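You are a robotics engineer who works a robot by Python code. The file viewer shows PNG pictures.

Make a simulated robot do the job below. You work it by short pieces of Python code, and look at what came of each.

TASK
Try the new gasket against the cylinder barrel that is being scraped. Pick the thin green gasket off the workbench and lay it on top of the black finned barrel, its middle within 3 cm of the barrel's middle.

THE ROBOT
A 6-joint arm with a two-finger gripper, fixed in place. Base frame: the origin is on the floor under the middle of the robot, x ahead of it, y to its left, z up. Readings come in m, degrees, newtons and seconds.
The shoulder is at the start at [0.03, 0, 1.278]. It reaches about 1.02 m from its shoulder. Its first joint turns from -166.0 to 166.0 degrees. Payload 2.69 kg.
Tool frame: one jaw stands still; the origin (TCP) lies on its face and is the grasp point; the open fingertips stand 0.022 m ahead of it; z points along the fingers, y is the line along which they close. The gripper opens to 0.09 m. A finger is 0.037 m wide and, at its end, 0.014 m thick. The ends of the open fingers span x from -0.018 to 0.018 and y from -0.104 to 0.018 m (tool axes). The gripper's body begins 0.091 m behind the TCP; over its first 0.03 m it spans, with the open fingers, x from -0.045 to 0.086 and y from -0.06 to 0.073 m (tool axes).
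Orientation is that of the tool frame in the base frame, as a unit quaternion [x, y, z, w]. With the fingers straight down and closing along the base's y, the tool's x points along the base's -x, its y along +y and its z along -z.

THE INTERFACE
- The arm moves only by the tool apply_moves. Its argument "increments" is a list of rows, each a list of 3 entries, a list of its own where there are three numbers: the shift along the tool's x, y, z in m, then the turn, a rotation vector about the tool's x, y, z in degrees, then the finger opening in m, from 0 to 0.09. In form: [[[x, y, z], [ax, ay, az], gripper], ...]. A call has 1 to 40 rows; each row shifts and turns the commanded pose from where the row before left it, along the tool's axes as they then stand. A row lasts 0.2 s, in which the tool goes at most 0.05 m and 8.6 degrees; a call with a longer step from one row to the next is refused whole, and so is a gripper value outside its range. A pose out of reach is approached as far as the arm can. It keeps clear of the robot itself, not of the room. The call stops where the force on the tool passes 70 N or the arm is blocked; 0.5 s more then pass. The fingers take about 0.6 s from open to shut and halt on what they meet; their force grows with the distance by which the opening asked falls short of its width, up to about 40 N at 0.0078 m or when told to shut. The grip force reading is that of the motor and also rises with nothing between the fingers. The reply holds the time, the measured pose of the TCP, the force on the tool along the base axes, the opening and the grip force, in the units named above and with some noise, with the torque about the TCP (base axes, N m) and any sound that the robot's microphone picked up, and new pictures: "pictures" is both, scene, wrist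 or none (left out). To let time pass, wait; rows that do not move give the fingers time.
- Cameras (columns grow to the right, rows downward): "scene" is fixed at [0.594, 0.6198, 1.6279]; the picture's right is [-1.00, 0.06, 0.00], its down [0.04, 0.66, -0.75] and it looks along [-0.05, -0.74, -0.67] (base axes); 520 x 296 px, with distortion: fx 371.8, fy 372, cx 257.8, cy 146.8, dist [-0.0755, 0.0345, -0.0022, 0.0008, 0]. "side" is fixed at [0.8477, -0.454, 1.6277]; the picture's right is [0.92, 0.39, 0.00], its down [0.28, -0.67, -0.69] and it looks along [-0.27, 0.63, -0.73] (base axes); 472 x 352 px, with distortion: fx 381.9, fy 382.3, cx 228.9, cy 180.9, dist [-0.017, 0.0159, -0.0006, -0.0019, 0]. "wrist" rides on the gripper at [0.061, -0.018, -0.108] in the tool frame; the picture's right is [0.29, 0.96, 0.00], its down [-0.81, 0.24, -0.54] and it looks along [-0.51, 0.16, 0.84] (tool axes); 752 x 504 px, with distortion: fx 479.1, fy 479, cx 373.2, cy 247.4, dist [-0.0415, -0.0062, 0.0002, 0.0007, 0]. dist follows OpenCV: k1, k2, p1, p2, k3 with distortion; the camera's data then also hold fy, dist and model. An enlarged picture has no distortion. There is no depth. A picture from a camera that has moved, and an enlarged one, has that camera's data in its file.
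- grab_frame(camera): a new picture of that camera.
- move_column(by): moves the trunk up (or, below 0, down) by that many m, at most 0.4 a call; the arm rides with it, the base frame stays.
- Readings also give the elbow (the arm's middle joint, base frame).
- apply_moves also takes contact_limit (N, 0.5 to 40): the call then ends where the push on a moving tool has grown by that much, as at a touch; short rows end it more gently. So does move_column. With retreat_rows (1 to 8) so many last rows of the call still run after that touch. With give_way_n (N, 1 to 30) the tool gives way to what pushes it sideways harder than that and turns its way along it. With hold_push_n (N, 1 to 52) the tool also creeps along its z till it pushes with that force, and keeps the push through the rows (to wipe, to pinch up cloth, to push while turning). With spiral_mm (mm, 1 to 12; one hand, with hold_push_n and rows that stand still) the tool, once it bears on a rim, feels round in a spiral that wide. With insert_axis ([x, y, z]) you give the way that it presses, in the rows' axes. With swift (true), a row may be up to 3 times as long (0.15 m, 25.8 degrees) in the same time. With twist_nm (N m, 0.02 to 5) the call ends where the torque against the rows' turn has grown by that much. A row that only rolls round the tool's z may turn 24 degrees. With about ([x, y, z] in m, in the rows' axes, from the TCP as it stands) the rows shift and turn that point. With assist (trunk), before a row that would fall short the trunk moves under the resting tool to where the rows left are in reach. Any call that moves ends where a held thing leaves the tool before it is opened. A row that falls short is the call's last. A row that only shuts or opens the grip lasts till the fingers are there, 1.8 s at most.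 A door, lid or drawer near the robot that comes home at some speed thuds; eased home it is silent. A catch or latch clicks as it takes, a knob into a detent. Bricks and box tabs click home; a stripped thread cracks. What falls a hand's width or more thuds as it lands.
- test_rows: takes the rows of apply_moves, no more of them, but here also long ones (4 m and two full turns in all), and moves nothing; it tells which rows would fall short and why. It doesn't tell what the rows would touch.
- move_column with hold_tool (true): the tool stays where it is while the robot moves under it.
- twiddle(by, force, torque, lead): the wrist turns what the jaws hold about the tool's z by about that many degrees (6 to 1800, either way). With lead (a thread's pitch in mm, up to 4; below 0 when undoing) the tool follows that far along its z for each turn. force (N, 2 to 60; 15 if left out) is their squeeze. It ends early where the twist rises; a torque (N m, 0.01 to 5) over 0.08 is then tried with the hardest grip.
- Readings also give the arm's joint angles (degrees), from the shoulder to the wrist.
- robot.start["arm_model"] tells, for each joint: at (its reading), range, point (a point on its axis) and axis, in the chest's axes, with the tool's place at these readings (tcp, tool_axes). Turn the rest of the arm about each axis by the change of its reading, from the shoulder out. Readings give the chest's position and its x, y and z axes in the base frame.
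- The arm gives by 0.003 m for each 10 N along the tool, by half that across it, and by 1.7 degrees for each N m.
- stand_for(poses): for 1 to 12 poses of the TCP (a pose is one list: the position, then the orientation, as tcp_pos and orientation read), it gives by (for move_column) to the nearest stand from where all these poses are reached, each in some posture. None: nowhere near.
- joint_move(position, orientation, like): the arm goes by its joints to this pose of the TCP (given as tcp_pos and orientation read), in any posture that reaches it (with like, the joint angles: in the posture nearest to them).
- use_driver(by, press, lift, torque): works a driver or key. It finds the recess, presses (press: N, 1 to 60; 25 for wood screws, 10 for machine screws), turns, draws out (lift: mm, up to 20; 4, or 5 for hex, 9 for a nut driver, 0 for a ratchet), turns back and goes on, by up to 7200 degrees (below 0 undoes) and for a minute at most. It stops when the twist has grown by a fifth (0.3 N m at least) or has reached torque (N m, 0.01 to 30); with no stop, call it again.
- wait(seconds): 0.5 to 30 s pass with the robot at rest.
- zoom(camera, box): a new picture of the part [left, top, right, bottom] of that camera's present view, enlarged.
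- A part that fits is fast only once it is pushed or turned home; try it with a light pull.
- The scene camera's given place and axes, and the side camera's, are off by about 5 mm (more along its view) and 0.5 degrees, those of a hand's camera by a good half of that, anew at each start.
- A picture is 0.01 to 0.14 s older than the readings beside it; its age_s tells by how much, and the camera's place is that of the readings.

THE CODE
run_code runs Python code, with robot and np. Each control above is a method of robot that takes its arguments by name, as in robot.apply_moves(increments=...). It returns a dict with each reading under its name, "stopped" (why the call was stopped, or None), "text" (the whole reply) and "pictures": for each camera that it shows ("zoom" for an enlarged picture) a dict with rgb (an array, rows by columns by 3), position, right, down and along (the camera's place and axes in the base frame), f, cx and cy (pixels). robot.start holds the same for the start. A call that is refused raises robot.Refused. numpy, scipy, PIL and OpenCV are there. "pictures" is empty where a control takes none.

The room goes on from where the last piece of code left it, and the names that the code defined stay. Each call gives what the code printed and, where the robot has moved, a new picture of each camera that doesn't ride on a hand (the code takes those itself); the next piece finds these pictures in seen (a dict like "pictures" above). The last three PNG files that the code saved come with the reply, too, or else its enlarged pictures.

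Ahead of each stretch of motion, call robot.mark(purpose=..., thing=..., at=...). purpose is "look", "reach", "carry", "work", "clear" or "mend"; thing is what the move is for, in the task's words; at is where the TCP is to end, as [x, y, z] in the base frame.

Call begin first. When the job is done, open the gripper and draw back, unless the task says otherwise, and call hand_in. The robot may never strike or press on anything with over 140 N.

Request:
begin()

```text
The code runs in /workdir/runs/start0.
t: 0.0
tcp_pos: [0.3894, 0.291, 1.189]
orientation: [0.0, 1.0, 0.0, -0.001]
contact_force: [0.7, -0.3, -0.4]
moment: [-0.04, 0.02, -0.01]
gripper_width: 0.0899
grip_force: 0.0
joint angles: [-39.0, 17.1, 0.0, 115.6, 0.0, 47.2, 39.0]
elbow: [0.1515, 0.0996, 1.6561]
trunk travel left (down, up): [-0.347, 0.193]
chest position: [0.0031, 0.0019, 1.277]
chest axes: [[1.0, 0.0, -0.0021], [0.0, 1.0, -0.0013], [0.0021, 0.0013, 1.0]]
at 0 s; pictures: scene, side
```

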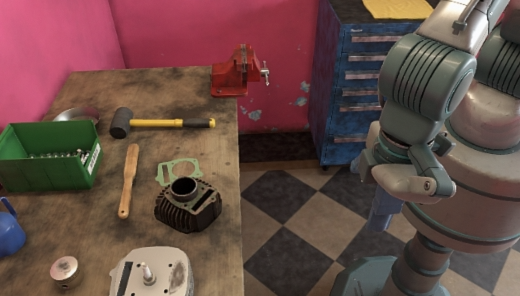

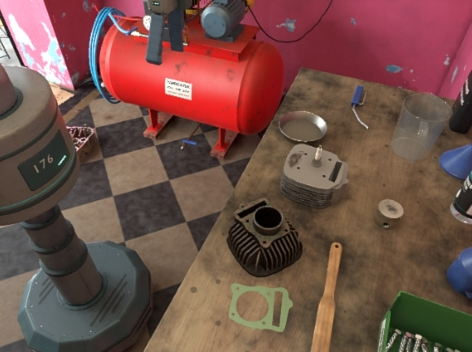

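```python
from PIL import Image
import json
print(robot.start.keys())
print(robot.start['arm_model'])
for k,v in robot.start['pictures'].items():
    print(k,{a:b for a,b in v.items() if a!='rgb'})
z1=robot.zoom(camera='side',box=[210,265,310,340])
z2=robot.zoom(camera='side',box=[210,190,320,280])
z3=robot.zoom(camera='scene',box=[135,150,245,240])
for z in (z1,z2,z3):
    print(z['text'])
    v=z['pictures']['zoom']
    print(v['rgb'].shape,{a:b for a,b in v.items() if a!='rgb'})
```

```text
dict_keys(['stopped', 'text', 't', 'tcp_pos', 'orientation', 'contact_force', 'moment', 'gripper_width', 'grip_force', 'joint angles', 'elbow', 'trunk travel left (down, up)', 'chest position', 'chest axes', 'pictures', 'arm_model'])
{'at': [-38.97, 17.15, 0.0, 115.56, -0.04, 47.23, 38.99], 'range': [[-164.0, 164.0], [-84.0, 118.0], [0.0, 0.0], [2.0, 147.0], [-164.0, 164.0], [-115.0, 115.0], [-172.0, 172.0]], 'point': [[0.0277, -0.0015, -0.1724], [0.0273, -0.0017, 0.0007], [0.055, 0.0207, 0.1171], [0.1489, 0.0968, 0.377], [0.2383, 0.1691, 0.3251], [0.3841, 0.287, 0.1529], [0.3843, 0.2871, 0.0829]], 'axis': [[0.0021, 0.0013, -1.0], [-0.629, 0.7774, -0.0003], [0.0, 0.0, 0.0], [-0.629, 0.7774, -0.0003], [0.5727, 0.4631, -0.6765], [-0.6293, 0.7772, -0.0007], [0.0032, 0.0016, -1.0]], 'slides': [False, False, False, False, False, False, False], 'tcp': [0.3849, 0.2874, -0.0851], 'tool_axes': [[-1.0, -0.0001, -0.0032], [-0.0001, 1.0, 0.0016], [0.0032, 0.0016, -1.0]]}
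scene {'position': array([0.594 , 0.6198, 1.6279]), 'right': array([-0.9981,  0.0612,  0.    ]), 'down': array([ 0.0408,  0.6643, -0.7464]), 'along': array([-0.0457, -0.745 , -0.6655]), 'f': 371.8, 'cx': 257.8, 'cy': 146.8, 'fy': 372.0, 'dist': array([-0.0755,  0.0345, -0.0022,  0.0008,  0.    ]), 'model': 'radial', 'age_s': 0.046}
wrist {'position': array([0.3289, 0.2723, 1.2964]), 'right': array([-0.2869,  0.958 , -0.0015]), 'down': array([0.8087, 0.243 , 0.5357]), 'along': array([ 0.5134,  0.1525, -0.8444]), 'f': 479.1, 'cx': 373.2, 'cy': 247.4, 'fy': 479.0, 'dist': array([-0.0415, -0.0062,  0.0002,  0.0007,  0.    ]), 'model': 'radial', 'age_s': 0.037}
side {'position': array([ 0.8477, -0.454 ,  1.6277]), 'right': array([0.9205, 0.3908, 0.    ]), 'down': array([ 0.2843, -0.6695, -0.6863]), 'along': array([-0.2682,  0.6317, -0.7273]), 'f': 381.9, 'cx': 228.9, 'cy': 180.9, 'fy': 382.3, 'dist': array([-0.017 ,  0.0159, -0.0006, -0.0019,  0.    ]), 'model': 'radial', 'age_s': 0.026}
4.64 times; it has an f, cx and cy of its own
(351, 472, 3) {'position': array([ 0.8477, -0.454 ,  1.6277]), 'right': array([0.9205, 0.3908, 0.    ]), 'down': array([ 0.2843, -0.6695, -0.6863]), 'along': array([-0.2682,  0.6317, -0.7273]), 'f': 1771.8, 'cx': 90.4, 'cy': -390.2, 'age_s': 0.026}
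3.89 times; it has an f, cx and cy of its own
(351, 472, 3) {'position': array([ 0.8477, -0.454 ,  1.6277]), 'right': array([0.9205, 0.3908, 0.    ]), 'down': array([ 0.2843, -0.6695, -0.6863]), 'along': array([-0.2682,  0.6317, -0.7273]), 'f': 1484.6, 'cx': 94.7, 'cy': -35.3, 'age_s': 0.026}
3.23 times; it has an f, cx and cy of its own
(295, 520, 3) {'position': array([0.594 , 0.6198, 1.6279]), 'right': array([-0.9981,  0.0612,  0.    ]), 'down': array([ 0.0408,  0.6643, -0.7464]), 'along': array([-0.0457, -0.745 , -0.6655]), 'f': 1201.6, 'cx': 481.9, 'cy': -10.6, 'age_s': 0.046}
at 0 s; pictures: 002_zoom.png, 003_zoom.png, 004_zoom.png
```

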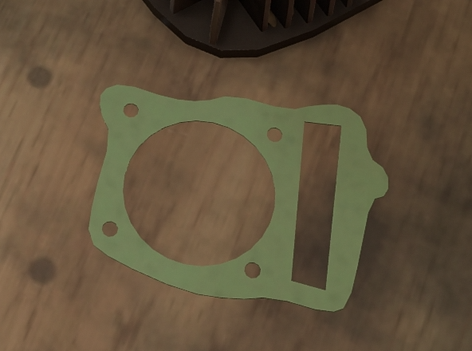

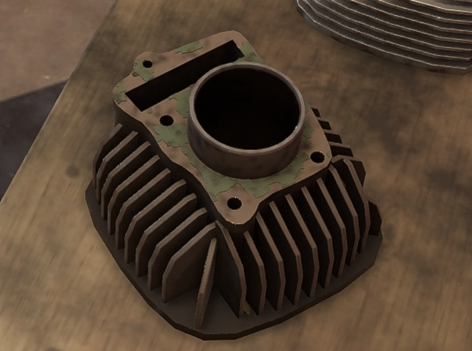

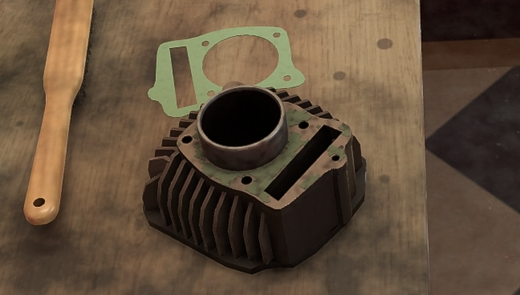

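```python
import cv2
def Z(cam,box):
    return robot.zoom(camera=cam,box=box)['pictures']['zoom']
def save(v,name,s=2):
    im=Image.fromarray(v['rgb'] if isinstance(v,dict) else v)
    im.resize((int(im.width*s),int(im.height*s)),Image.LANCZOS).save(name)
gs=Z('side',[220,275,300,335])
gc=Z('scene',[140,150,222,197])
bs=Z('side',[222,190,302,250])
bc=Z('scene',[146,169,230,217])
save(gs,'gs.png');save(gc,'gc.png')
w=robot.grab_frame(camera='wrist')['pictures']['wrist']
save(w,'w.png',1.5)
```

```text
at 0 s; pictures: gs.png, gc.png, w.png
```

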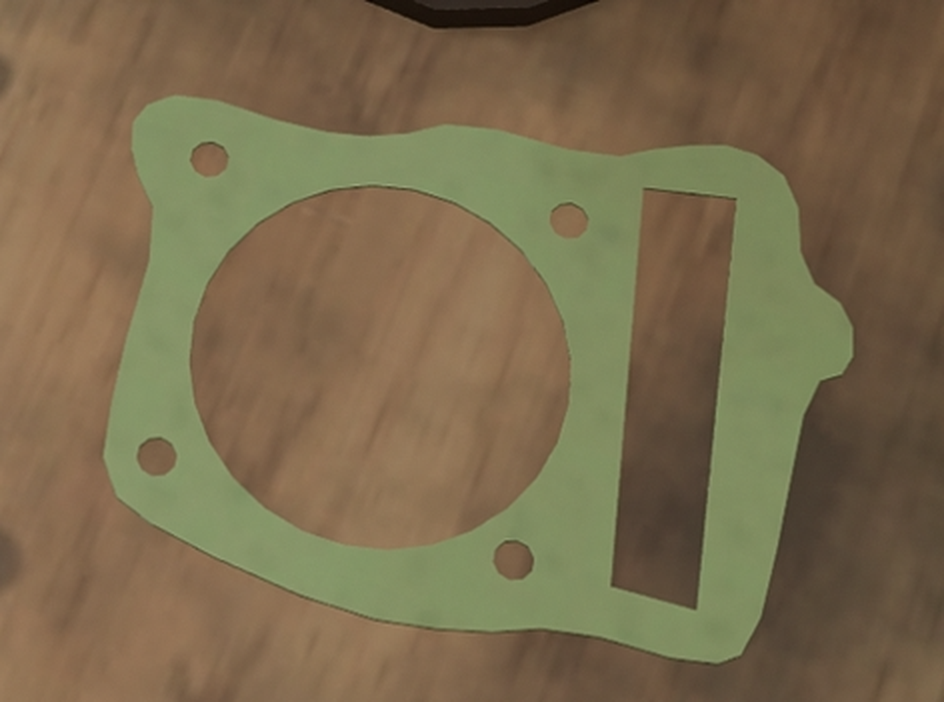

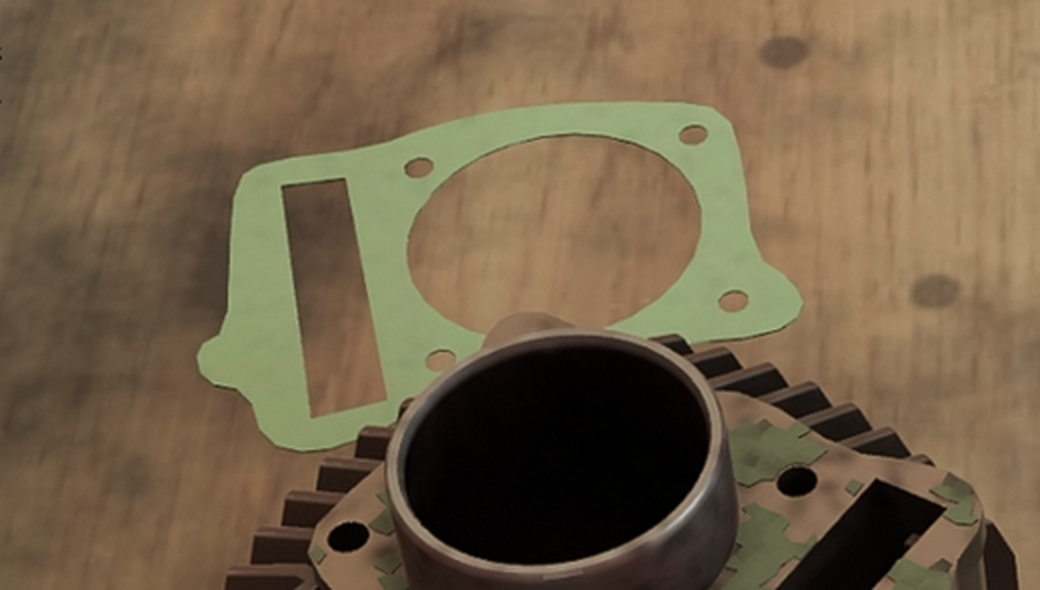

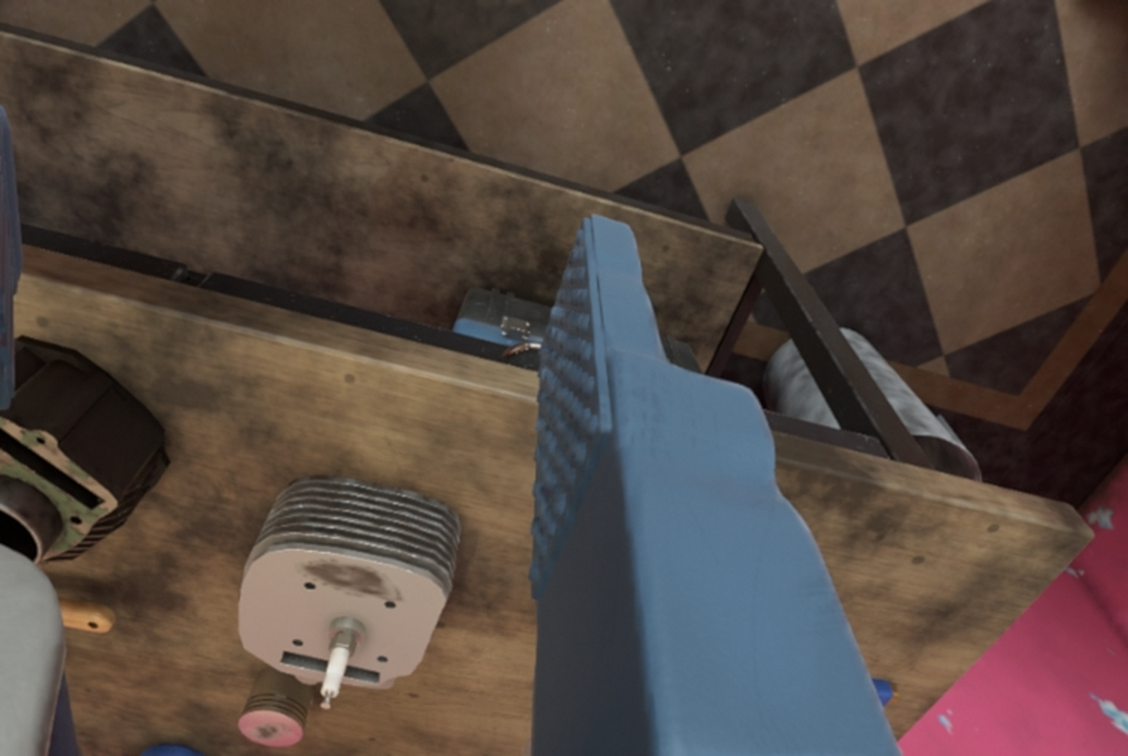

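```python
save(bs,'bs.png');save(bc,'bc.png')
```

```text
at 0 s; pictures: bs.png, bc.png
```

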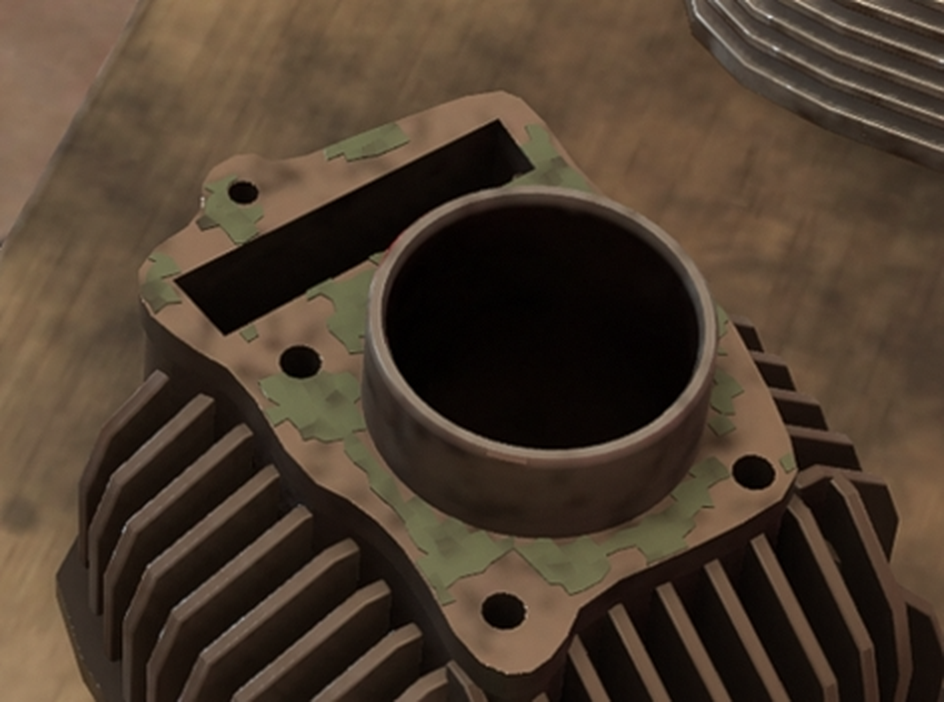

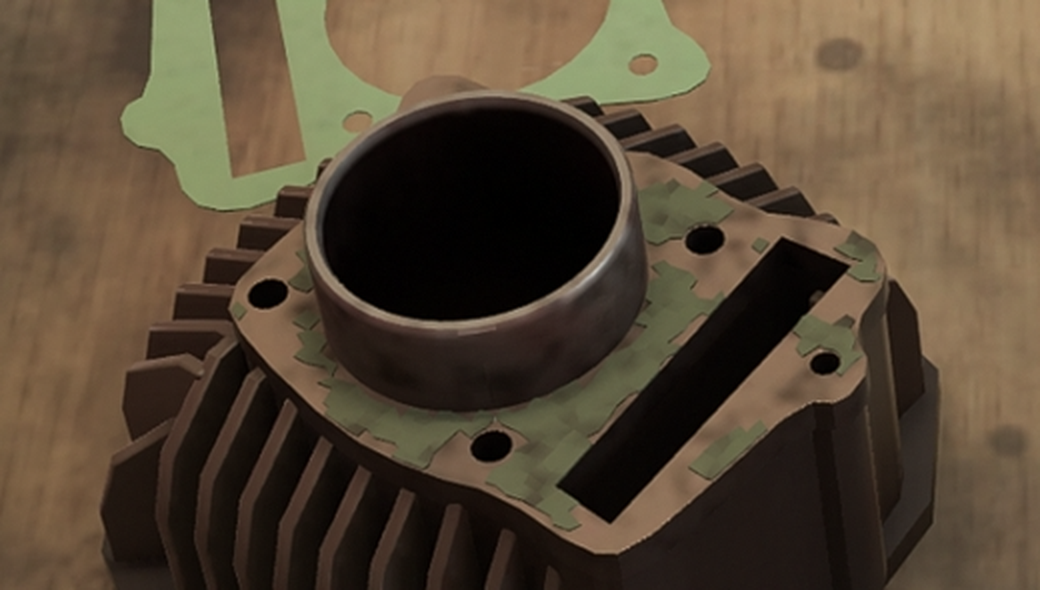

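```python
np.set_printoptions(precision=4,suppress=True)
def ray(v,u,w_,s=1):
    if s!=1:
        u=(u+.5)/s-.5; w_=(w_+.5)/s-.5
    if 'dist' in v:
        K=np.array([[v['f'],0,v['cx']],[0,v.get('fy',v['f']),v['cy']],[0,0,1]])
        x,y=cv2.undistortPoints(np.array([[[u,w_]]],float),K,np.array(v['dist']))[0,0]
    else:
        x=(u-v['cx'])/v['f'];y=(w_-v['cy'])/v['f']
    d=np.array(v['right'])*x+np.array(v['down'])*y+np.array(v['along'])
    return np.array(v['position']),d/np.linalg.norm(d)
def tri(rs):
    A=np.zeros((3,3));b=np.zeros(3)
    for o,d in rs:
        M=np.eye(3)-np.outer(d,d);A+=M;b+=M@o
    p=np.linalg.solve(A,b)
    return p,[np.linalg.norm(np.cross(p-o,d)) for o,d in rs]
def onz(r,z):
    o,d=r;return o+d*(z-o[2])/d[2]
def proj(v,P):
    P=np.atleast_2d(P)-np.array(v['position'])
    x=P@v['right'];y=P@v['down'];z=P@v['along']
    x=x/z;y=y/z
    if 'dist' in v:
        k1,k2,p1,p2,k3=v['dist'];r2=x*x+y*y
        rad=1+k1*r2+k2*r2**2+k3*r2**3
        x,y=x*rad+2*p1*x*y+p2*(r2+2*x*x), y*rad+p1*(r2+2*y*y)+2*p2*x*y
    return np.stack([x*v['f']+v['cx'],y*v.get('fy',v['f'])+v['cy']],-1)
G={'hA':((209,159),(733,300)),'hB':((156,456),(693,134)),'hC':((513,559),(419,167)),'hD':((569,220),(441,360)),
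 's1':((643,187),(387,399)),'s2':((737,198),(311,417)),'s3':((697,609),(281,185)),'s4':((611,586),(345,177))}
for k,(a,b) in G.items():
    print(k,*tri([ray(gs,*a,2),ray(gc,*b,2)]))
B={'hB':((753,471),(267,293)),'hD':((300,361),(704,239)),'hE':((243,191),(825,362)),'s1':((225,335),(781,236)),'s2':((173,279),(851,265)),'s3':((499,119),(611,522))}
for k,(a,b) in B.items():
    print(k,*tri([ray(bs,*a,2),ray(bc,*b,2)]))
print('spigot',*tri([ray(bs,542,323,2),ray(bc,470,210,2)]))
```

```text
hA [ 0.7151 -0.096   0.8975] [np.float64(0.00017525320180471644), np.float64(0.00017525320180494043)]
hB [ 0.7274 -0.1501  0.8968] [np.float64(0.0001236652846734849), np.float64(0.00012366528467343312)]
hC [ 0.789  -0.1432  0.8966] [np.float64(0.0004748497187657708), np.float64(0.00047484971876571855)]
hD [ 0.7776 -0.082   0.8972] [np.float64(0.000645546445856511), np.float64(0.0006455464458565812)]
s1 [ 0.7878 -0.0709  0.8974] [np.float64(0.0005405740088096512), np.float64(0.0005405740088098388)]
s2 [ 0.8036 -0.0665  0.8975] [np.float64(0.0007679183202713946), np.float64(0.0007679183202714163)]
s3 [ 0.8197 -0.1393  0.8965] [np.float64(0.0007581821389661139), np.float64(0.000758182138966025)]
s4 [ 0.8054 -0.1411  0.8965] [np.float64(0.0005819579349620592), np.float64(0.000581957934961685)]
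hB [0.772  0.0325 0.9699] [np.float64(0.0004753788694145195), np.float64(0.0004753788694145738)]
hD [0.6881 0.0237 0.97  ] [np.float64(3.543761164519375e-05), np.float64(3.5437611645015967e-05)]
hE [0.6635 0.0569 0.9706] [np.float64(2.1371076902644384e-05), np.float64(2.1371076902498142e-05)]
s1 [0.6731 0.0239 0.9701] [np.float64(4.71635328825587e-05), np.float64(4.7163532882662905e-05)]
s2 [0.6592 0.0323 0.9701] [np.float64(6.92908517979601e-05), np.float64(6.929085179792489e-05)]
s3 [0.7021 0.0929 0.9706] [np.float64(0.00047252983270355207), np.float64(0.0004725298327036265)]
spigot [0.73   0.0331 0.9914] [np.float64(0.00026529873504553504), np.float64(0.0002652987350455552)]
at 0 s; pictures: none, as the robot has not moved
```

```python
def ortho(v,z,x0,x1,y0,y1,res=0.0002,grid=0.01):
    # picture: right = +x, up = +y
    xs=np.arange(x0,x1,res);ys=np.arange(y1,y0,-res)
    X,Y=np.meshgrid(xs,ys)
    uv=proj(v,np.stack([X.ravel(),Y.ravel(),np.full(X.size,z)],-1)).reshape(*X.shape,2).astype(np.float32)
    im=cv2.remap(v['rgb'],uv[...,0],uv[...,1],cv2.INTER_CUBIC)
    raw=im.copy()
    if grid:
        ov=im.copy()
        for x in np.arange(np.ceil(x0/grid)*grid,x1,grid):
            c=int(round((x-x0)/res));cv2.line(ov,(c,0),(c,im.shape[0]),(255,255,255),1)
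        for y in np.arange(np.ceil(y0/grid)*grid,y1,grid):
            r=int(round((y1-y)/res));cv2.line(ov,(0,r),(im.shape[1],r),(255,255,255),1)
        im=cv2.addWeighted(ov,.25,im,.75,0)
        for x in np.arange(np.ceil(x0/grid)*grid,x1,grid):
            c=int(round((x-x0)/res));cv2.putText(im,'%.2f'%x,(c+1,12),0,.38,(255,255,0))
        for y in np.arange(np.ceil(y0/grid)*grid,y1,grid):
            r=int(round((y1-y)/res));cv2.putText(im,'%.2f'%y,(0,r-2),0,.38,(255,255,0))
    return im,raw
a,graw=ortho(gs,0.897,0.68,0.86,-0.19,-0.04);save(a,'a.png',1)
b,_=ortho(bs,0.970,0.63,0.81,-0.04,0.12);save(b,'b.png',1)
side=robot.start['pictures']['side'];scene=robot.start['pictures']['scene']
c,_=ortho(side,0.897,0.55,1.05,-0.3,0.25,0.0006,0.05);d,_=ortho(scene,0.897,0.55,1.05,-0.3,0.25,0.0006,0.05);save(np.hstack([c,d]),'c.png',1)
```

```text
at 0 s; pictures: a.png, b.png, c.png
```

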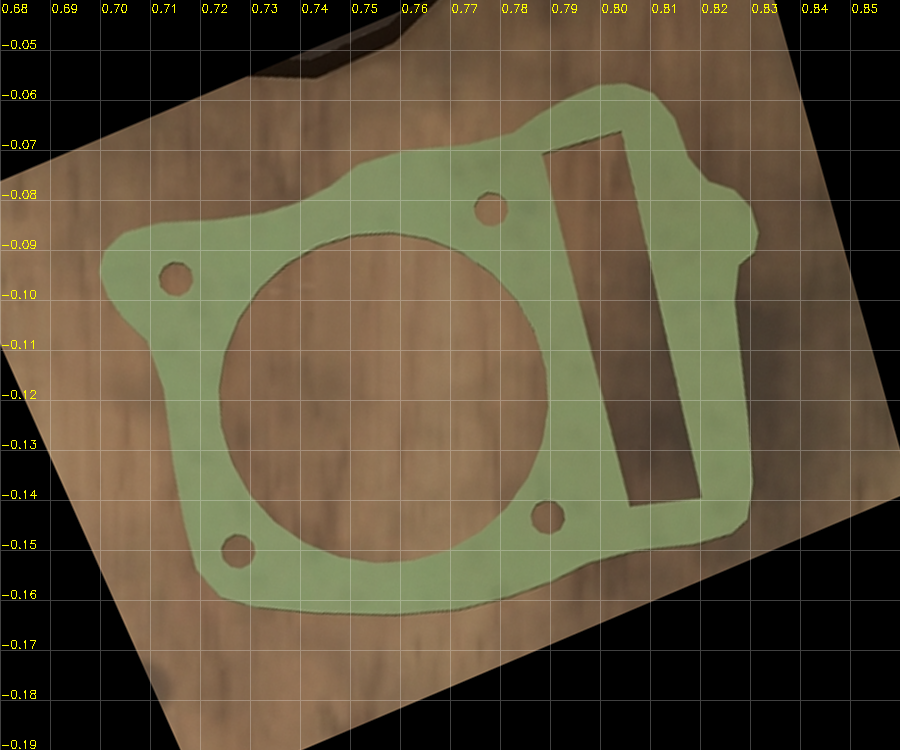

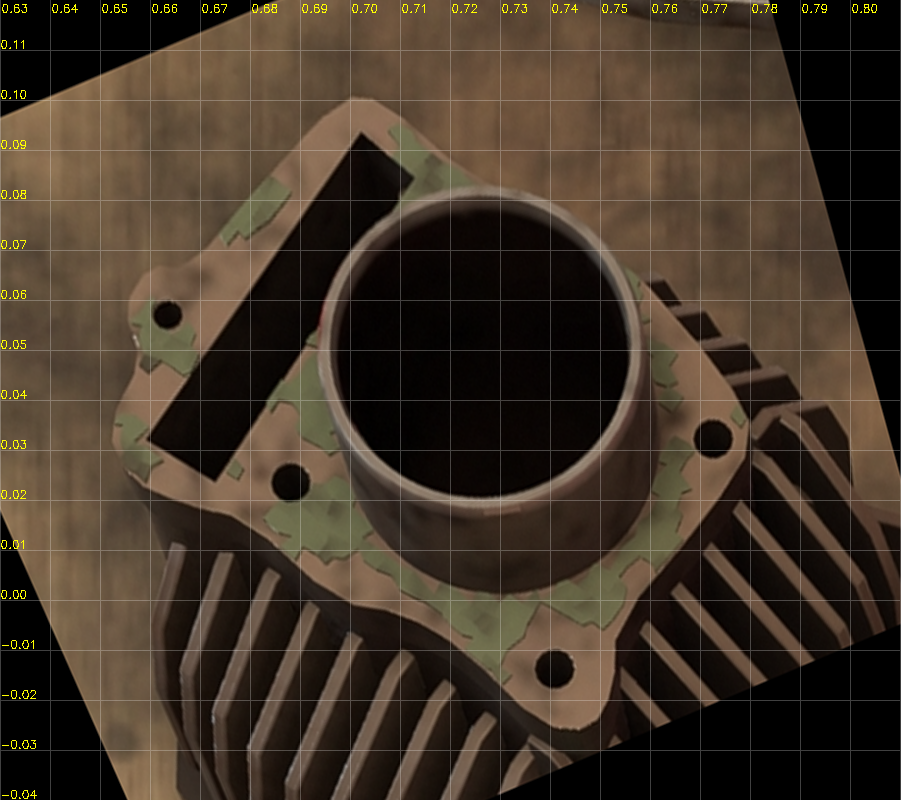

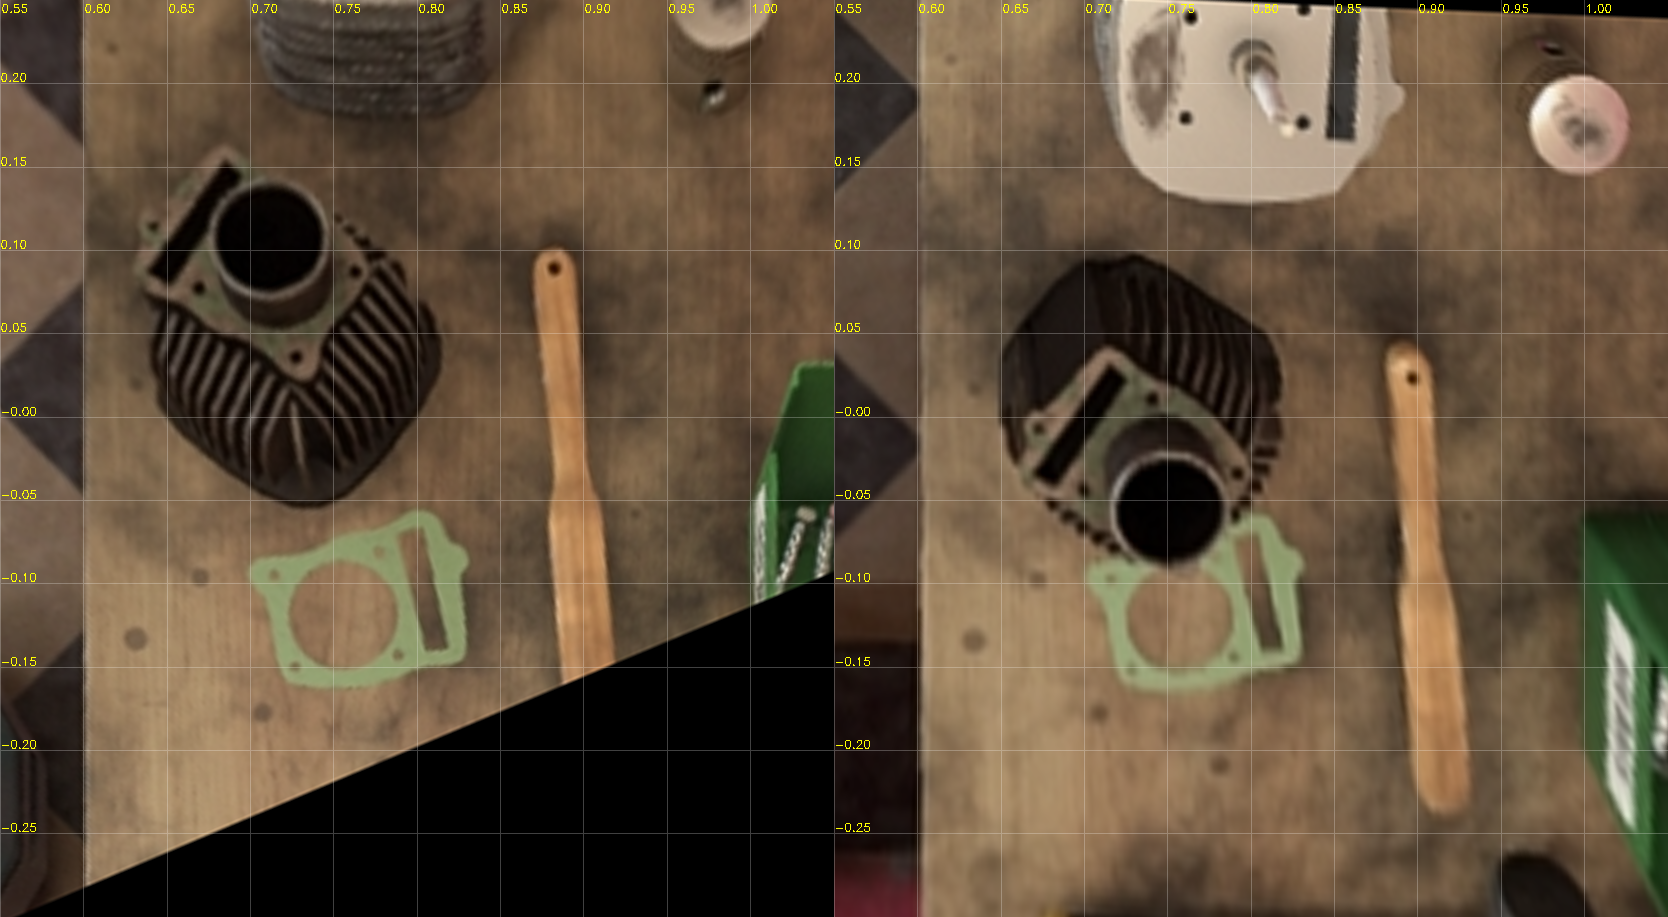

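```python
f1=Z('side',[120,0,215,72]);f2=Z('scene',[325,165,455,240])
save(f1,'f1.png');save(f2,'f2.png')
f3=Z('scene',[155,155,185,172]);save(f3,'f3.png')
```

```text
at 0 s; pictures: f1.png, f2.png, f3.png
```

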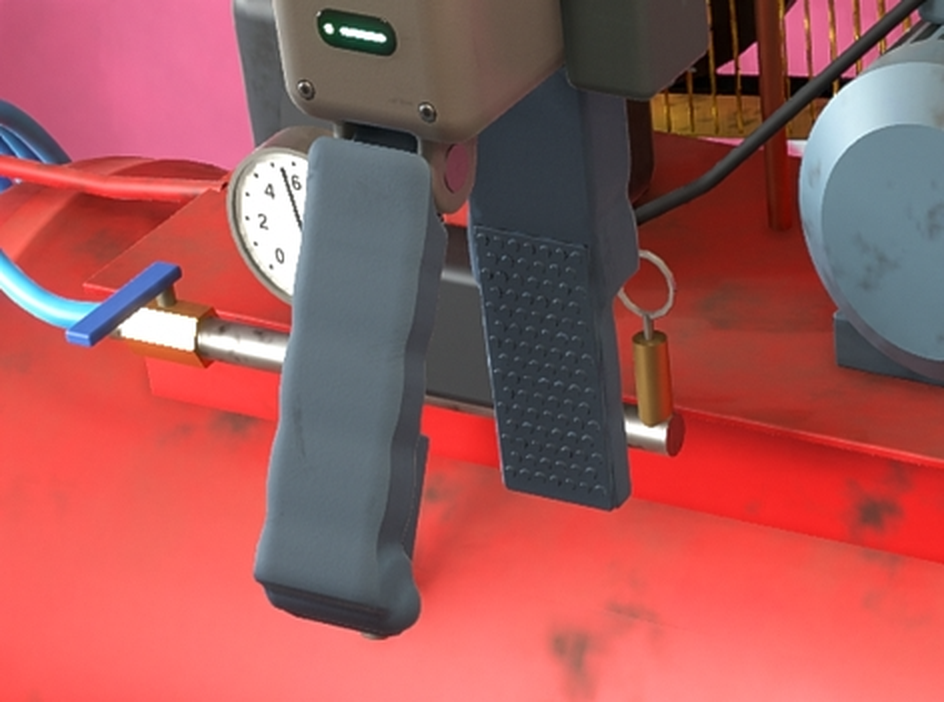

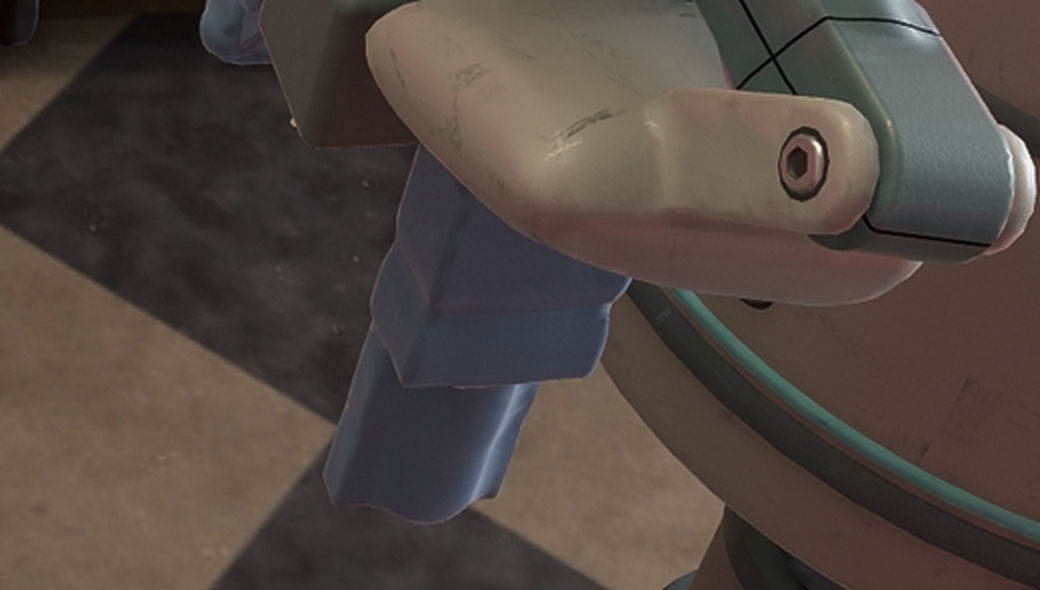

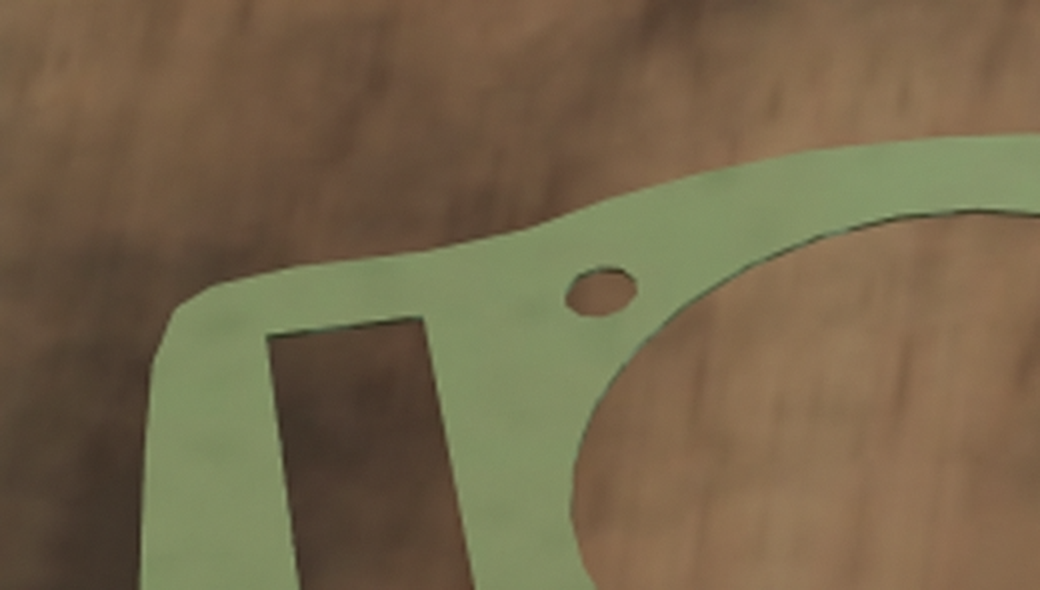

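```python
from scipy.spatial.transform import Rotation as Rot, Slerp
st=robot.start
P0=np.array(st['tcp_pos']);R0=Rot.from_quat(st['orientation'])
def draw(v,pts,s=2,col=(255,255,0),im=None):
    if im is None:
        im=np.array(Image.fromarray(v['rgb']).resize((int(v['rgb'].shape[1]*s),int(v['rgb'].shape[0]*s)),Image.LANCZOS))
    for i,(u,w_) in enumerate(proj(v,pts)):
        c=(int(round((u+.5)*s-.5)),int(round((w_+.5)*s-.5)))
        cv2.circle(im,c,3,col,-1);cv2.putText(im,str(i),(c[0]+4,c[1]),0,.5,col)
    return im
tp=np.array([[x,y,z] for z in (0.022,-0.022) for y in (0,0.018,-0.09,-0.104) for x in (-0.018,0.018)])
pts=P0+R0.apply(tp)
for i,t in enumerate(tp):print(i,t)
save(draw(f1,pts),'f1.png',1);save(draw(f2,pts),'f2.png',1);save(draw(w,pts,1.5),'w.png',1)
```

```text
0 [-0.018  0.     0.022]
1 [0.018 0.    0.022]
2 [-0.018  0.018  0.022]
3 [0.018 0.018 0.022]
4 [-0.018 -0.09   0.022]
5 [ 0.018 -0.09   0.022]
6 [-0.018 -0.104  0.022]
7 [ 0.018 -0.104  0.022]
8 [-0.018  0.    -0.022]
9 [ 0.018  0.    -0.022]
10 [-0.018  0.018 -0.022]
11 [ 0.018  0.018 -0.022]
12 [-0.018 -0.09  -0.022]
13 [ 0.018 -0.09  -0.022]
14 [-0.018 -0.104 -0.022]
15 [ 0.018 -0.104 -0.022]
at 0 s; pictures: f1.png, f2.png, w.png
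```

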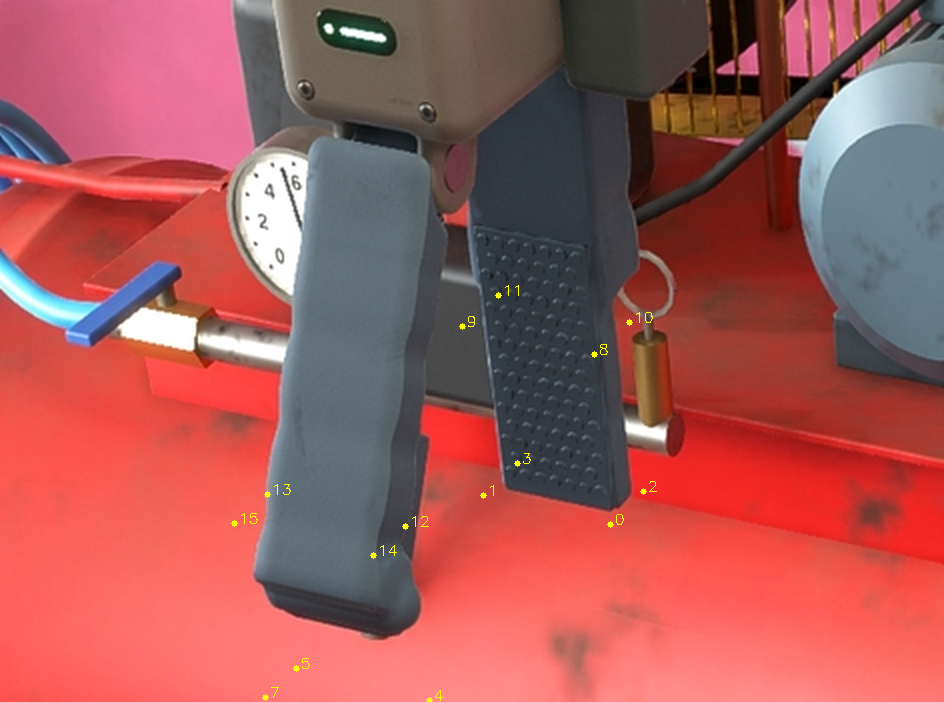

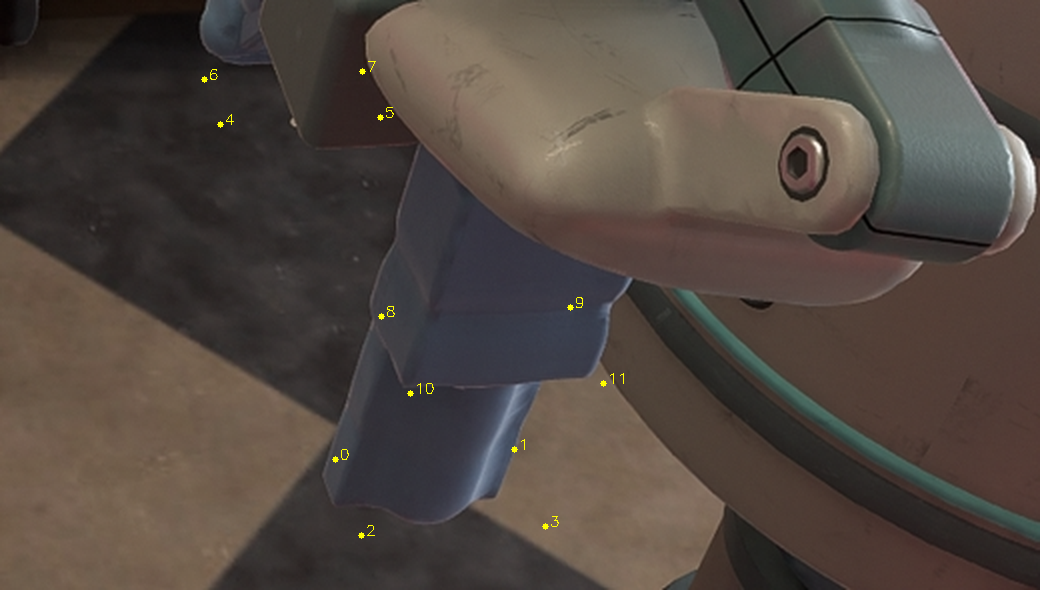

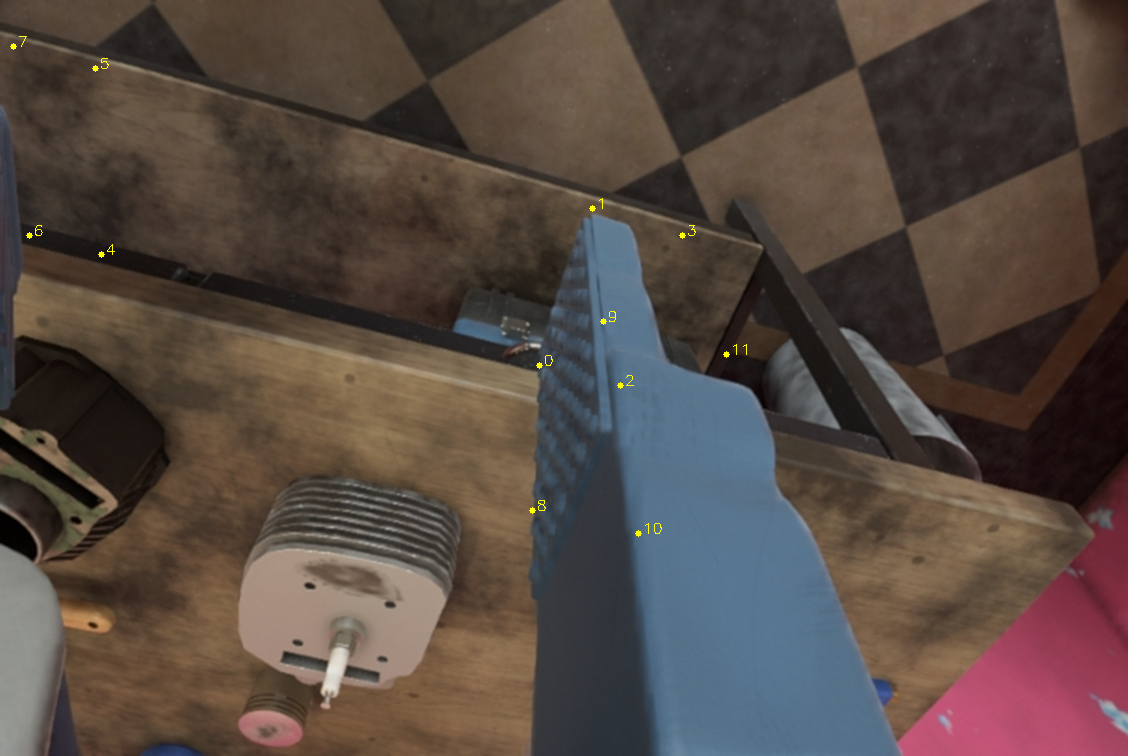

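```python
from scipy.optimize import least_squares
def green(rgb):
    r=rgb.astype(float)
    return (r[...,1]-r[...,0])/(r.sum(-1)+30)
def fitcirc(p):
    A=np.c_[2*p,np.ones(len(p))];s=np.linalg.lstsq(A,(p**2).sum(1),rcond=None)[0]
    return s[:2],np.sqrt(s[2]+s[0]**2+s[1]**2)
g=green(graw);print(np.percentile(g[300:450,300:450],50),np.percentile(g[570:600,300:450],50))
m=((g>-0.01)&(graw.sum(-1)>200)).astype(np.uint8)
cs,h=cv2.findContours(m,cv2.RETR_CCOMP,cv2.CHAIN_APPROX_NONE)
cs=sorted(cs,key=cv2.contourArea,reverse=True)[:7]
W=[np.c_[0.68+c[:,0,0]*0.0002,-0.04-c[:,0,1]*0.0002] for c in cs]
gc0,gr=fitcirc(W[1]);print('bore',gc0,2*gr)
for q in W[3:]:print(fitcirc(q))
yy,xx=np.nonzero(m);com=np.array([0.68+xx.mean()*0.0002,-0.04-yy.mean()*0.0002]);print('com',com)
def R2(a):
    a=np.radians(a);return np.array([[np.cos(a),-np.sin(a)],[np.sin(a),np.cos(a)]])
TH0=13.0
GL=[(q-gc0)@R2(TH0) for q in W]; comL=(com-gc0)@R2(TH0);print(comL,GL[0].min(0),GL[0].max(0))
# spigot
a,_=ortho(bs,0.9914,0.69,0.77,-0.01,0.075,0.0001);b,_=ortho(bc,0.9914,0.69,0.77,-0.01,0.075,0.0001);save(np.hstack([a,b]),'a.png',1)
d,_=ortho(scene,0.897,0.5,1.05,-0.6,0.1,0.0008,0.05);save(d,'c.png',1)
# moving finger on its side plane
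def onplane(r,p,n):
    o,d=r;return o+d*((p-o)@n)/(d@n)
for nm,uv in {'tip':(385,637),'knob':(410,630),'knob2':(420,600),'padend':(428,437),'pad2':(413,555),'pivot':(457,168),'fix':(612,510),'fixpadtop':(587,246)}.items():
    p=onplane(ray(f1,*uv,2),P0+R0.apply([-0.016,0,0]),R0.apply([1,0,0]));print(nm,R0.inv().apply(p-P0))
```

```text
-0.08169014084507042 0.03597122302158273
bore [ 0.7566 -0.1195] 0.06602491281409516
(array([ 0.7781, -0.0819]), np.float64(0.0034916496744975415))
(array([ 0.7151, -0.0958]), np.float64(0.0034826886542121877))
(array([ 0.7894, -0.1434]), np.float64(0.0034338049571339883))
(array([ 0.7276, -0.1502]), np.float64(0.003417589391112004))
com [ 0.7734 -0.1113]
[0.0182 0.0043] [-0.0496 -0.0445] [0.0805 0.0512]
tip [-0.016  -0.1013  0.0001]
knob [-0.016  -0.0909  0.0038]
knob2 [-0.016  -0.0852 -0.0008]
padend [-0.016  -0.0731 -0.0348]
pad2 [-0.016  -0.0855 -0.0122]
pivot [-0.016  -0.0478 -0.0855]
fix [-0.016   0.005   0.0212]
fixpadtop [-0.016   0.0049 -0.046 ]
at 0 s; pictures: a.png, c.png
```

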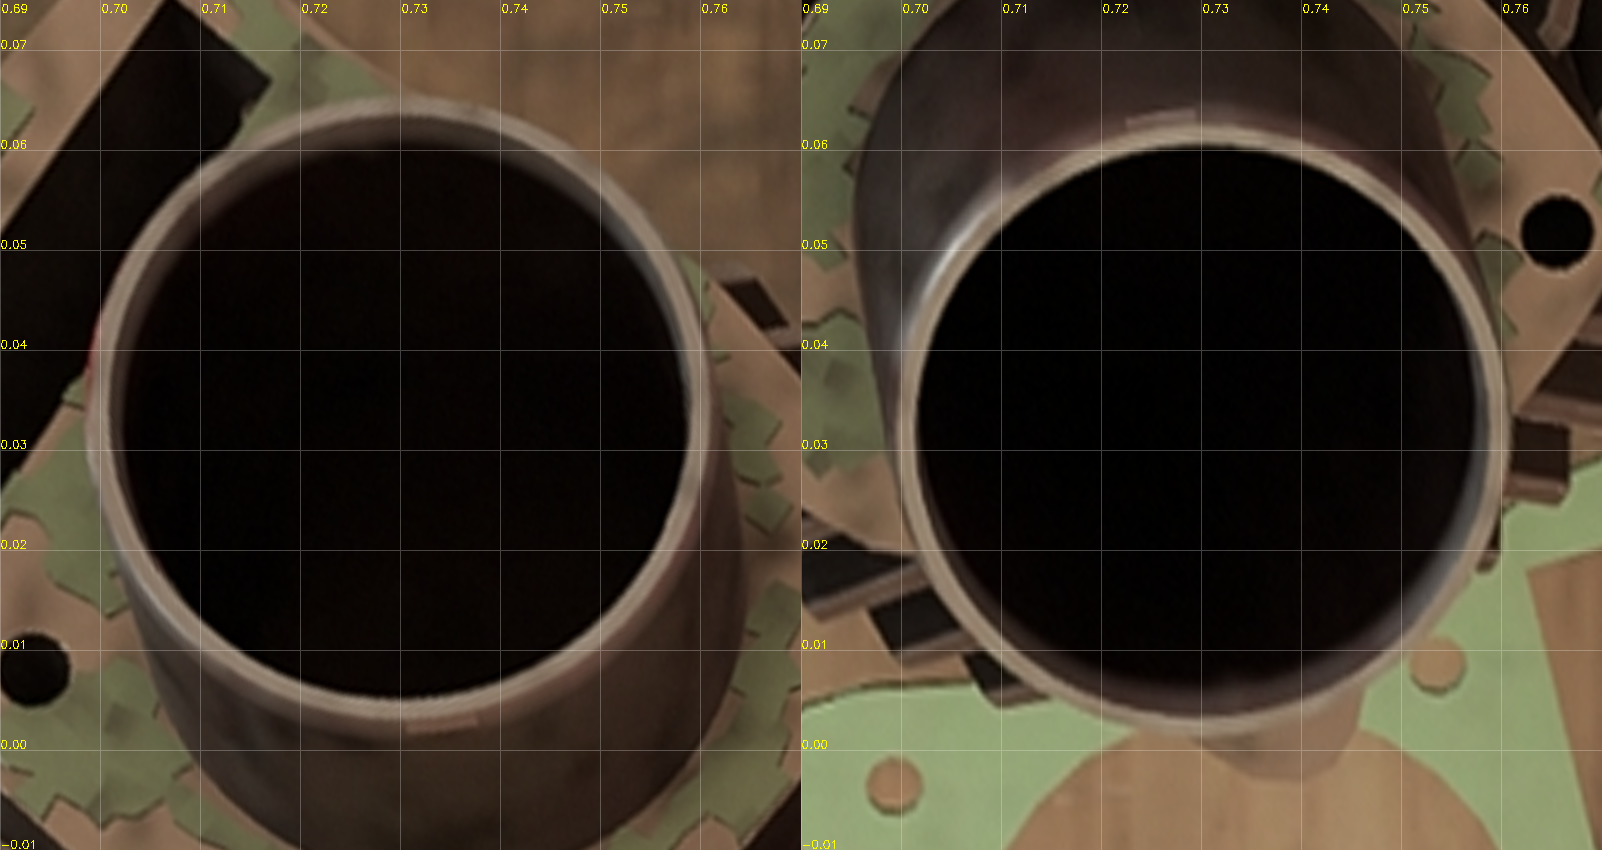

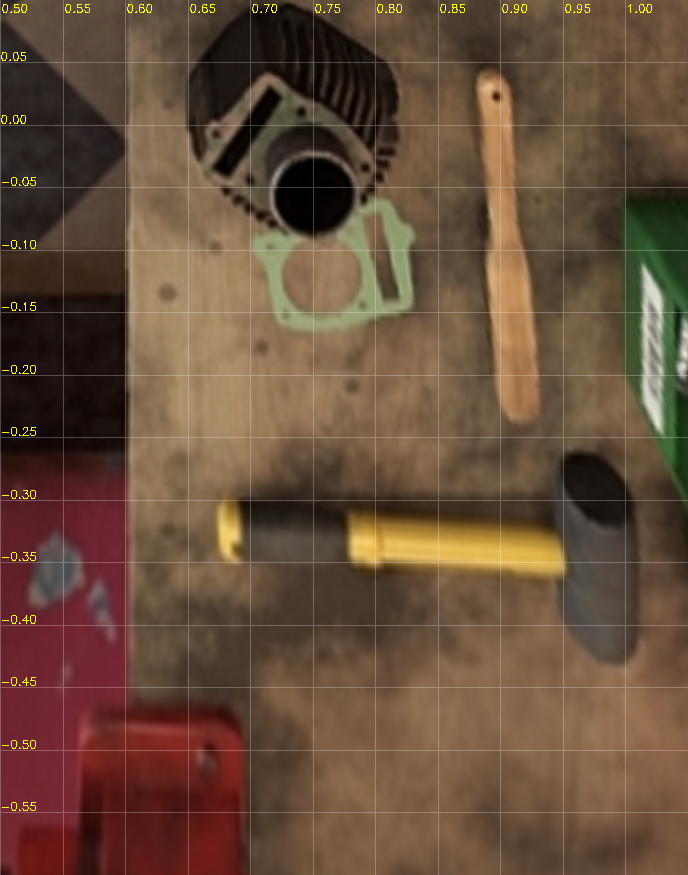

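```python
def Rz(a):return Rot.from_euler('z',a,degrees=True)
Rdown=Rot.from_quat([0,1,0,0])
def Rv(yaw,tilt=0):  # fingers down; tilt>0: the fixed pad faces a little down
    return Rz(yaw)*Rdown*Rot.from_euler('x',-tilt,degrees=True)
def Rh(yaw,pitch=0,roll=0):  # fingers level, fixed jaw below; pitch>0: fingers point down
    return Rz(yaw)*Rot.from_euler('y',pitch,degrees=True)*Rot.from_matrix(np.array([[0,-1,0],[0,0,-1],[1,0,0]]).T)*Rot.from_euler('z',roll,degrees=True)
print(Rv(0,5).as_matrix());print(Rh(0,10).as_matrix())
am=robot.start['arm_model']
def fk(q,chest=np.array(st['chest position']),cax=np.array(st['chest axes'])):
    R=np.eye(3);t=np.zeros(3);pts=[]
    for i in range(7):
        ax=np.array(am['axis'][i]);p=np.array(am['point'][i]);pts.append(R@p+t)
        if not ax.any():continue
        Ri=Rot.from_rotvec(ax/np.linalg.norm(ax)*np.radians(q[i]-am['at'][i])).as_matrix()
        t=t+R@(p-Ri@p);R=R@Ri
    return chest+cax.T@(R@np.array(am['tcp'])+t),Rot.from_matrix(cax.T@R@np.array(am['tool_axes']).T),[chest+cax.T@p for p in pts]
def ik(P,R,q0,dz=0):
    ch=np.array(st['chest position'])+[0,0,dz]
    def f(q):
        p,r,_=fk(q,ch);return np.r_[(p-P)*1000,(r*R.inv()).as_rotvec()*300,q[2],(q-q0)*1e-4]
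    s=least_squares(f,np.array(q0,float));return s.x,np.linalg.norm(s.fun[:6])
keys=[([0.743,-0.157,0.96],Rv(0)),([0.743,-0.157,0.917],Rv(0)),([0.665,-0.22,0.917],Rv(90)),([0.62,-0.2,0.97],Rh(0,60)),([0.53,-0.16,0.92],Rh(-10,10)),([0.565,-0.16,0.895],Rh(-10)),([0.58,-0.15,1.02],Rh(0)),([0.66,0,1.02],Rh(25,5)),([0.66,0,0.99],Rh(25,10))]
for dz in (0,-0.1):
    q=np.array(am['at'])
    for P,R in keys:
        q,e=ik(np.array(P),R,q,dz);print(dz,P,q.round(1),round(e,2))
print(robot.stand_for(poses=[list(P)+list(R.as_quat()) for P,R in keys])['text'])
```

```text
[[-1.      0.      0.    ]
 [ 0.      0.9962  0.0872]
 [ 0.      0.0872 -0.9962]]
[[ 0.     -0.1736  0.9848]
 [-1.      0.      0.    ]
 [ 0.     -0.9848 -0.1736]]
0 [0.743, -0.157, 0.96] [ 12.5  70.9  -0.   52.8  -0.   56.3 -12.4] 0.0
0 [0.743, -0.157, 0.917] [ 12.5  75.4  -0.   50.2  -0.   54.3 -12.4] 0.0
0 [0.665, -0.22, 0.917] [  19.1   66.6   -0.    70.5   -0.    42.9 -109.1] 0.0
0 [0.62, -0.2, 0.97] [ 23.1  49.8  -0.  108.3 -61.8 -12.8 -49.1] 0.0
0 [0.53, -0.16, 0.92] [  24.    78.3    0.   124.9  -14.1 -102.5  -95.6] 0.0
0 [0.565, -0.16, 0.895] [  21.6   86.6   -0.   112.3  -12.3 -108.6  -94. ] 0.0
0 [0.58, -0.15, 1.02] [  25.8   67.9   -0.   125.   -26.3 -101.6  -95.7] 0.0
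0 [0.66, 0, 1.02] [ 13.6  64.8   0.  114.7 -38.7 -84.6 -89.7] 0.0
0 [0.66, 0, 0.99] [ 13.4  66.1  -0.  113.5 -38.4 -79.7 -89.8] 0.0
-0.1 [0.743, -0.157, 0.96] [ 12.4  62.3  -0.   54.4  -0.   63.3 -12.4] 0.0
-0.1 [0.743, -0.157, 0.917] [ 12.5  65.7   0.   54.4  -0.   59.9 -12.4] 0.0
-0.1 [0.665, -0.22, 0.917] [  19.1   56.7   -0.    73.6   -0.    49.7 -109.1] 0.0
-0.1 [0.62, -0.2, 0.97] [  23.1   37.9   -0.   110.3   71.5   11.9 -181.3] 0.0
-0.1 [0.53, -0.16, 0.92] [  24.    62.8   -0.   136.3  166.1   98.5 -274.6] 0.0
-0.1 [0.565, -0.16, 0.895] [  21.6   72.2   -0.   125.4  167.8  107.2 -273.7] 0.0
-0.1 [0.58, -0.15, 1.02] [  25.7   52.    -0.   133.8  154.1   95.1 -272.5] 0.0
-0.1 [0.66, 0, 1.02] [  13.6   50.3    0.   122.   140.7   79.  -265.1] 0.0
-0.1 [0.66, 0, 0.99] [  13.4   51.7    0.   121.1  140.6   74.4 -265.4] 0.0
by: -0.1
at 0 s; pictures: scene, side
```

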